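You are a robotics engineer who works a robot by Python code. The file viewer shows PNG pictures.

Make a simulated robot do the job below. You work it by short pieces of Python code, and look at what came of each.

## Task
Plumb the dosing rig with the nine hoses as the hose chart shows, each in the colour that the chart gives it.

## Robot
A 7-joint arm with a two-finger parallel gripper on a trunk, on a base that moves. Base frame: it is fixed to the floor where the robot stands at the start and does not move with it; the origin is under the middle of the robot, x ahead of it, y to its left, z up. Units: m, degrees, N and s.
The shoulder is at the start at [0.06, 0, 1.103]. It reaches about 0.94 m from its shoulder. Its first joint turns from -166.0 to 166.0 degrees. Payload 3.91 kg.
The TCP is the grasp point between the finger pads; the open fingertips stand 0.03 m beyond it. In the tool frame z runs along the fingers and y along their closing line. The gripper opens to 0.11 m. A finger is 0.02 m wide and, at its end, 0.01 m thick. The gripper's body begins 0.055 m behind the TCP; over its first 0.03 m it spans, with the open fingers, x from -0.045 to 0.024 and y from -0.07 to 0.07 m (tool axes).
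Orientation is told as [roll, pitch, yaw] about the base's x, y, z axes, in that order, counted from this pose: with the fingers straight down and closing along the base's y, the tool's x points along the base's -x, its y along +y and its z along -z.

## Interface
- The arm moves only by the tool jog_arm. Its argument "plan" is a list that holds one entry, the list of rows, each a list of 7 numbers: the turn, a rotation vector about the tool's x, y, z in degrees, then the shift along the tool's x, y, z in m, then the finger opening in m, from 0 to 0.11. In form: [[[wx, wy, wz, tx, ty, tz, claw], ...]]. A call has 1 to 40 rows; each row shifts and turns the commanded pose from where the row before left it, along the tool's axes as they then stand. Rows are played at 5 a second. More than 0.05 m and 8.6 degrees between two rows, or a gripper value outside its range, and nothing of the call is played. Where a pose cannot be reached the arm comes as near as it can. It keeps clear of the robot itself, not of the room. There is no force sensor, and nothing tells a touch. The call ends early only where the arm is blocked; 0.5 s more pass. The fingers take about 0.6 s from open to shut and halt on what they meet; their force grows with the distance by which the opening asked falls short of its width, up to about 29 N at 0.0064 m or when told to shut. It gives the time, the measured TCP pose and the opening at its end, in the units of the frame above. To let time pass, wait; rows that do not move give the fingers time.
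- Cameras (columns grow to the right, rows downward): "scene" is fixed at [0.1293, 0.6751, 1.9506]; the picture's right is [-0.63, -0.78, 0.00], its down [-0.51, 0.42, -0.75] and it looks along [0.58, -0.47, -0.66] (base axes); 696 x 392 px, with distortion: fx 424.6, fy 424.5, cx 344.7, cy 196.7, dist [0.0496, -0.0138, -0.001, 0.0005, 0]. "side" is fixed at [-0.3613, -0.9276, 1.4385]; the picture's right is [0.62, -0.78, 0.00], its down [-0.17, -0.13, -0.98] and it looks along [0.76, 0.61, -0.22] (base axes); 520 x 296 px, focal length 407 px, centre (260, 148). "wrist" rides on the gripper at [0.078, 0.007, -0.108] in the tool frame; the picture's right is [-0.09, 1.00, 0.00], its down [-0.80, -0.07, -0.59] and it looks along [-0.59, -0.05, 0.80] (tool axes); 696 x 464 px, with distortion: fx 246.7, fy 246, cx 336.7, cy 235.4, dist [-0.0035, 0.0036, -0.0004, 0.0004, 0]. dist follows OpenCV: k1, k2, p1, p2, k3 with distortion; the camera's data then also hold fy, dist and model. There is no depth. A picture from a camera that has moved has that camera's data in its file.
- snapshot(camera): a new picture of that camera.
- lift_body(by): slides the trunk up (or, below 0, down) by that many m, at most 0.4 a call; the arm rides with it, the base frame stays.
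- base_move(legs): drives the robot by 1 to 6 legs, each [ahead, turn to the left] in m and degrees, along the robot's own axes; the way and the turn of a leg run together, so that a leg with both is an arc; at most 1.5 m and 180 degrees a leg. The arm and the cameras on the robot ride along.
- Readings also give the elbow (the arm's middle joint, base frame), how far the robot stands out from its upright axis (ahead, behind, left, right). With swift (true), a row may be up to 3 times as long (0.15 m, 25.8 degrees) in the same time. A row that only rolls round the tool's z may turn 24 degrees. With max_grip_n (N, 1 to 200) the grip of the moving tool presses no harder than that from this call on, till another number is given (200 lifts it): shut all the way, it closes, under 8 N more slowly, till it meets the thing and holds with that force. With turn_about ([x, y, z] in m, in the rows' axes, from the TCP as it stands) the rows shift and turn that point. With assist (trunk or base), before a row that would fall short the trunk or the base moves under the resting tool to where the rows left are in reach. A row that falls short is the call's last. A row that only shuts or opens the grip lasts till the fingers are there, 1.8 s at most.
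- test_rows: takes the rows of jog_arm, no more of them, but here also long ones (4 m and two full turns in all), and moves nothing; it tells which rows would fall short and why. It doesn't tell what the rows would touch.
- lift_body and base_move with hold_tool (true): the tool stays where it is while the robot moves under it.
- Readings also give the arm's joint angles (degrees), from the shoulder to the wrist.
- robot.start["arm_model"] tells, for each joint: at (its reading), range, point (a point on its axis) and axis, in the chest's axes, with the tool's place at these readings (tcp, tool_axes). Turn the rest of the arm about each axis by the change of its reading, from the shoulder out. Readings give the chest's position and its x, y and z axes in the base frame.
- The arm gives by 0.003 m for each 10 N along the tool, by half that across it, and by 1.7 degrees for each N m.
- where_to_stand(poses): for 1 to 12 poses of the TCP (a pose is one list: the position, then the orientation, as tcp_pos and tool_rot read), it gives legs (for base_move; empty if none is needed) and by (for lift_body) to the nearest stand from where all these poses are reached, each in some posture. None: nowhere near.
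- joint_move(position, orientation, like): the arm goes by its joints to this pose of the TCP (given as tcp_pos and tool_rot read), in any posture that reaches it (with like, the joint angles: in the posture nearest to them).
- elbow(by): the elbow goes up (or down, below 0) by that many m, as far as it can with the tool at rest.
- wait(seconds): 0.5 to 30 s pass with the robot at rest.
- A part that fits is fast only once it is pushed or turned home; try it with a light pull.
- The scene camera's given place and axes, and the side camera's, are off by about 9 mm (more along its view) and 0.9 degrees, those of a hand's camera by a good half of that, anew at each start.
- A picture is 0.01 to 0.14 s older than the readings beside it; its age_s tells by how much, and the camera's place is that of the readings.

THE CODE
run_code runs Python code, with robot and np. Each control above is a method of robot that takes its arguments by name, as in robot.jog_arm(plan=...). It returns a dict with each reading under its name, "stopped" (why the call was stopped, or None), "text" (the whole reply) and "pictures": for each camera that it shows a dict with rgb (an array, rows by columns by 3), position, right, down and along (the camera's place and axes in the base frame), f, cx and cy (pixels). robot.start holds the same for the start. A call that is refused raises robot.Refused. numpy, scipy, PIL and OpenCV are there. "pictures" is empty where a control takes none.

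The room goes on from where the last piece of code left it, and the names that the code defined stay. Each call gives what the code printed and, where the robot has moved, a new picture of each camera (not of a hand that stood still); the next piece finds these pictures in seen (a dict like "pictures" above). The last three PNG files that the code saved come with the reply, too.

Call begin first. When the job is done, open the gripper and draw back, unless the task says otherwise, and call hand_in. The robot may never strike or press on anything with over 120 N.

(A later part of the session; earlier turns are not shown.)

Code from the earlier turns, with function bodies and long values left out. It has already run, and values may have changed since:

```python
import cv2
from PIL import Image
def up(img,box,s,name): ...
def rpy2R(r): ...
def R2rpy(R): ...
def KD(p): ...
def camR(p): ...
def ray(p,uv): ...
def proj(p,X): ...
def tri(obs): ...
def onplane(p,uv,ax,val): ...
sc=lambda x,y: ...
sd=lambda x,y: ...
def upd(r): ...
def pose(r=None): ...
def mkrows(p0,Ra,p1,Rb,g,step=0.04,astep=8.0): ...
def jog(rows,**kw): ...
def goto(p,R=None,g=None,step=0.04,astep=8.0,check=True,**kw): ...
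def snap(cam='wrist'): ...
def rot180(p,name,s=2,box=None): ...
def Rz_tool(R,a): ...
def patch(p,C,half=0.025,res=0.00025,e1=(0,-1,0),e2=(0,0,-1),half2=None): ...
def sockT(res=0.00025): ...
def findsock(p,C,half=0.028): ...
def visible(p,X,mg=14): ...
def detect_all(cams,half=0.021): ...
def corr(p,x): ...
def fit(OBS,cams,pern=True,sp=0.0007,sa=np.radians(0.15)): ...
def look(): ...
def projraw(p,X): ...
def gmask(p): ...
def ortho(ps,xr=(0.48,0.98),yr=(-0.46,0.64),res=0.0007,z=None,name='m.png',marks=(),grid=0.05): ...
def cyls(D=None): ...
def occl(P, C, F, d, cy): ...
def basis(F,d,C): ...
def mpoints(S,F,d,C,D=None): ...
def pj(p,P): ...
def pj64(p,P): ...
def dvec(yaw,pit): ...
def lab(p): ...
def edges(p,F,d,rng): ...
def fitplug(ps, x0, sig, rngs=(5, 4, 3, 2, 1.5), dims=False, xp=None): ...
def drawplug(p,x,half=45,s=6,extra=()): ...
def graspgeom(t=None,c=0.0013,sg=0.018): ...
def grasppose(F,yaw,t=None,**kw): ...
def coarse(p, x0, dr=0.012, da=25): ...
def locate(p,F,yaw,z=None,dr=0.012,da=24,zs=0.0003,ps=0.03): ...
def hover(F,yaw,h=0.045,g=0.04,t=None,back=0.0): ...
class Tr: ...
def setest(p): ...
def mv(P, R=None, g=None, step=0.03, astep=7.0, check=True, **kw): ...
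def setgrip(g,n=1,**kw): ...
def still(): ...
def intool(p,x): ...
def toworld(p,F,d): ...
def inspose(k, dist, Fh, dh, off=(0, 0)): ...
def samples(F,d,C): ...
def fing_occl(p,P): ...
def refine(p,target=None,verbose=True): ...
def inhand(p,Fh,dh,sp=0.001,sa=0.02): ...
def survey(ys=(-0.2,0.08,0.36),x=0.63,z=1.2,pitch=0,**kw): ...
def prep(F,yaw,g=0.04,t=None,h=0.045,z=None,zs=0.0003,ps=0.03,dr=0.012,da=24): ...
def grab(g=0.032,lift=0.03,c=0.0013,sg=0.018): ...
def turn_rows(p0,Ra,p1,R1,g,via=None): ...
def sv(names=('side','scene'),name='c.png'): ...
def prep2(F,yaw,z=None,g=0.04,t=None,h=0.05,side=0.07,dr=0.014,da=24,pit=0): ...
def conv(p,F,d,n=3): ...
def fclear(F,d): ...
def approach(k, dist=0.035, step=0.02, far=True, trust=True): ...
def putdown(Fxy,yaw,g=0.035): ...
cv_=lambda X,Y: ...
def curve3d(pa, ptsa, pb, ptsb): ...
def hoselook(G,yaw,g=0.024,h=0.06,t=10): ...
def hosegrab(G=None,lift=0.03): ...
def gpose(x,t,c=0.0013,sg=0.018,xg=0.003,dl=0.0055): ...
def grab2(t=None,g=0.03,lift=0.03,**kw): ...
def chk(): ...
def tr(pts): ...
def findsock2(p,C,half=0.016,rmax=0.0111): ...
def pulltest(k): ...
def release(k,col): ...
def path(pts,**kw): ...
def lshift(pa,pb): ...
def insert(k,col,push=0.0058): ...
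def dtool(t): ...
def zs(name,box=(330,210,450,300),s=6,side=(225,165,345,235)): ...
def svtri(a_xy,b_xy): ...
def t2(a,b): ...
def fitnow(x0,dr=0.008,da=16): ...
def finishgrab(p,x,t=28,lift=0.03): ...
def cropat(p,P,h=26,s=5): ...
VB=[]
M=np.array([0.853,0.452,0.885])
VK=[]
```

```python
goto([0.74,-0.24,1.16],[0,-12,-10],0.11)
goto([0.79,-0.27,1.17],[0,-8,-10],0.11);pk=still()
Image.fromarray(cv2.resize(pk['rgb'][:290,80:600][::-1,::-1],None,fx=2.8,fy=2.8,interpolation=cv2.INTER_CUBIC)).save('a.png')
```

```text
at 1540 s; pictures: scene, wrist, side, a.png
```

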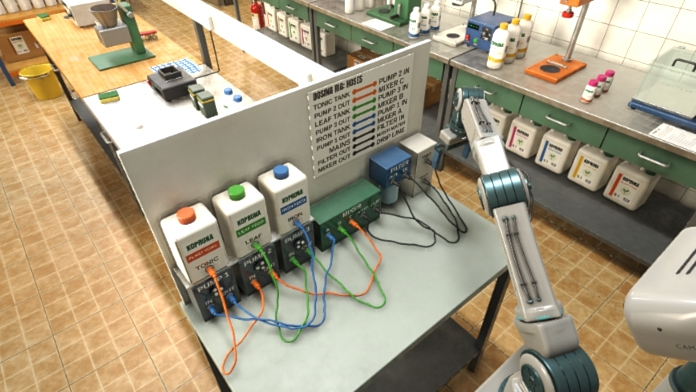

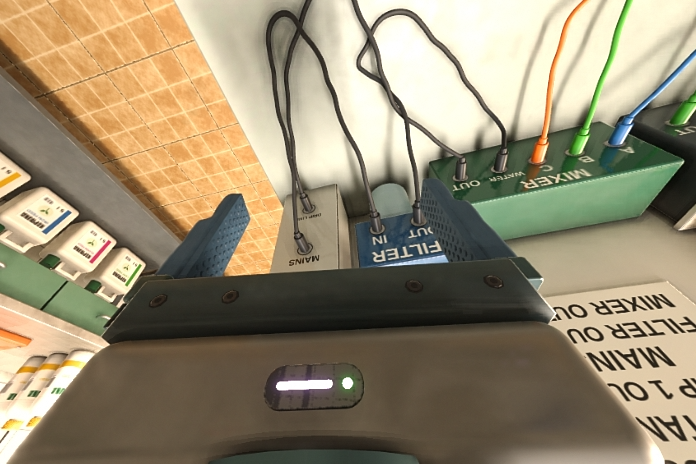

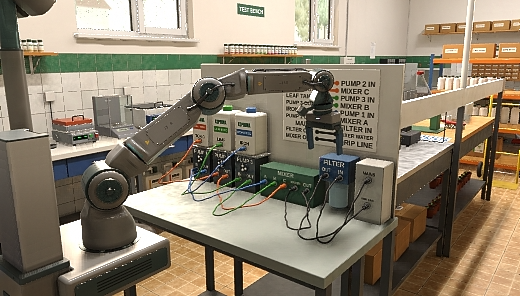

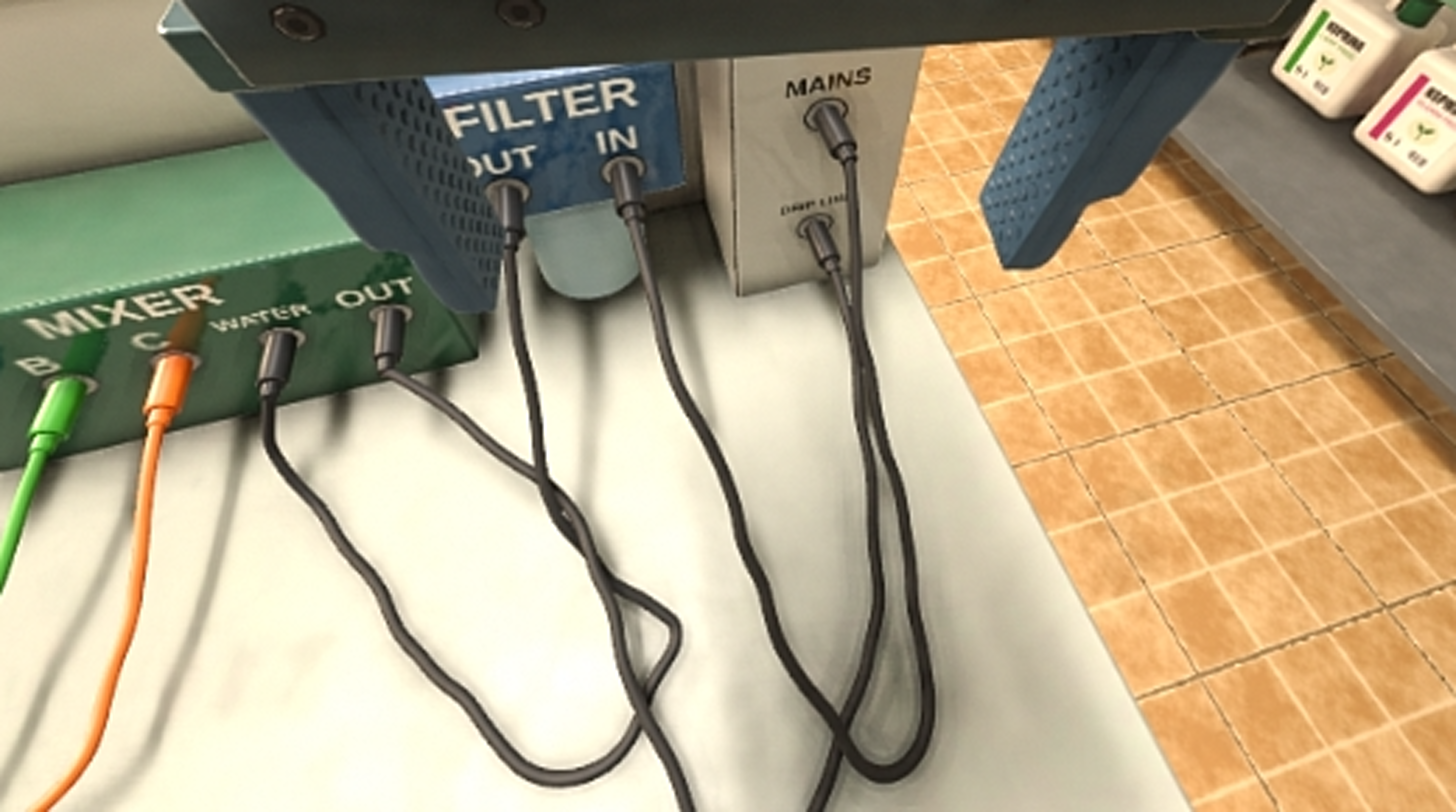

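```python
goto([0.80,-0.17,1.15],[0,-10,-40],0.11);pk=still()
Image.fromarray(cv2.resize(pk['rgb'][:290,80:600][::-1,::-1],None,fx=2.8,fy=2.8,interpolation=cv2.INTER_CUBIC)).save('a.png')
```

```text
at 1541 s; pictures: scene, wrist, side, a.png
```

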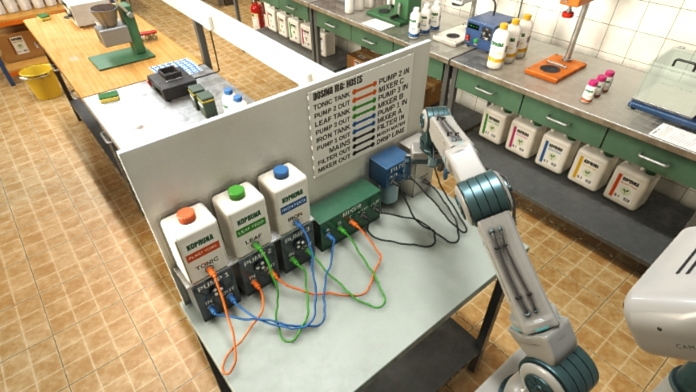

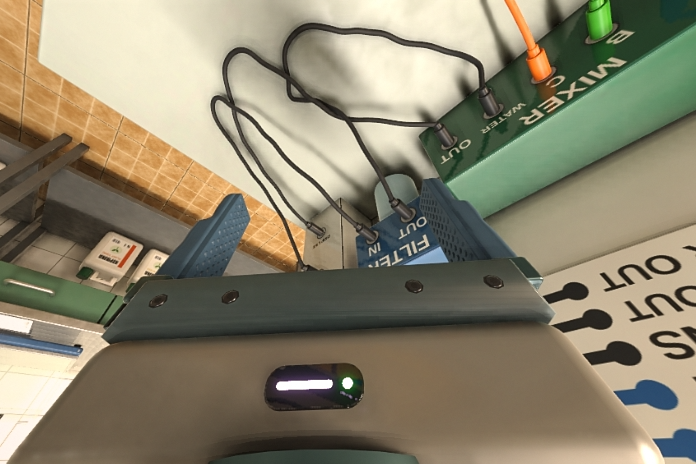

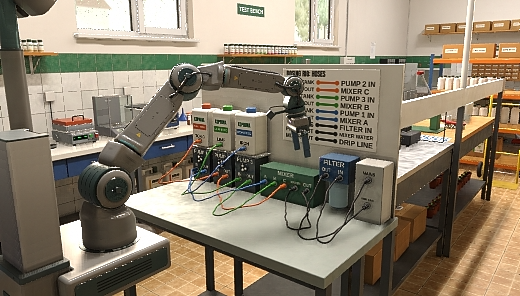

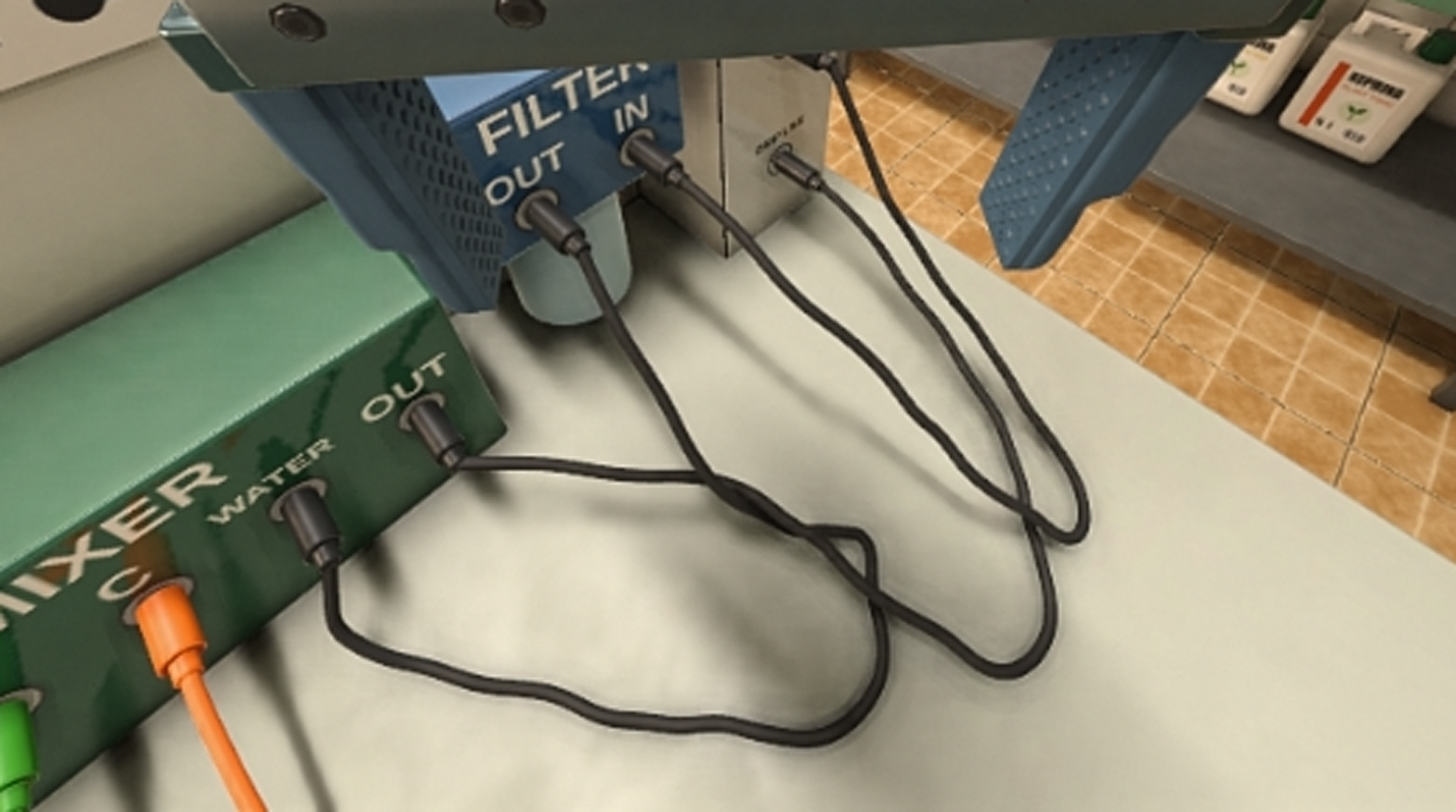

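```python
goto([0.72,-0.10,1.22],[0,-10,-10],0.11)
goto([0.60,-0.05,1.25],[0,-10,0],0.11)
r=robot.wait(seconds=5);print(r['tcp_pos'],r['stopped'])
sv()
```

```text
[0.6002, -0.0488, 1.2507] None
at 1549 s; pictures: scene, wrist, side, c.png
```

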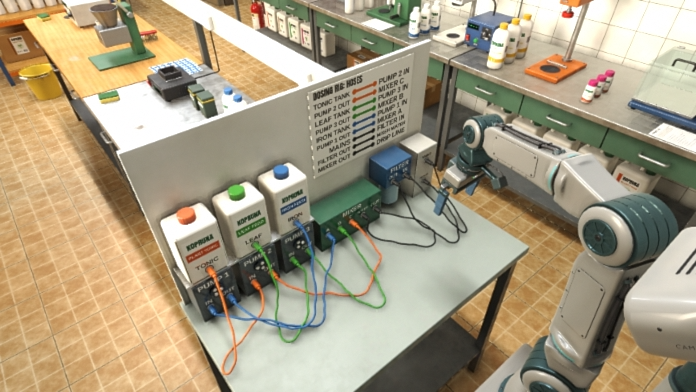

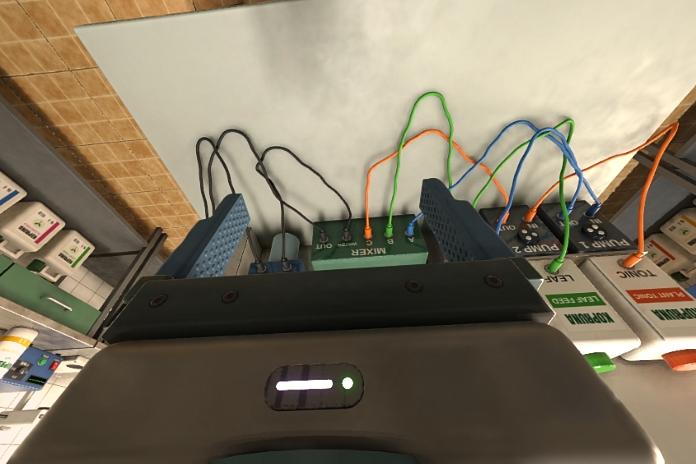

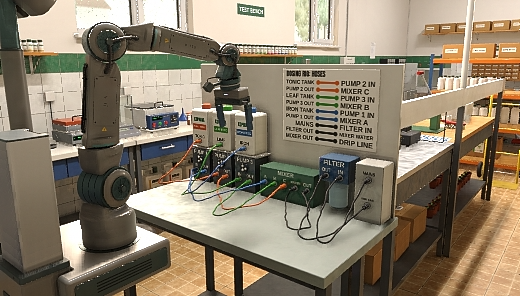

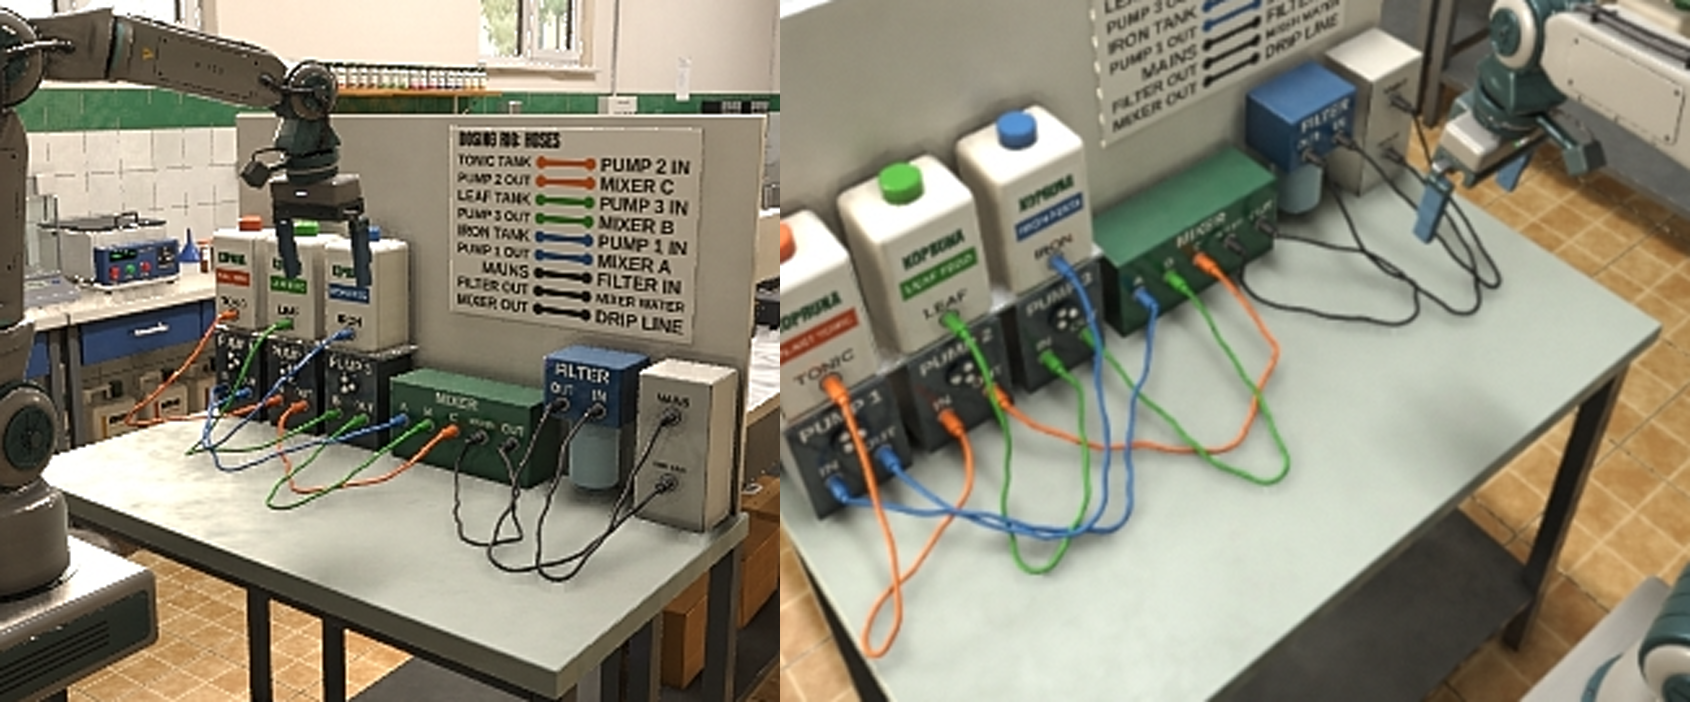

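Request:
hand_in()

```text
Handed in.
```

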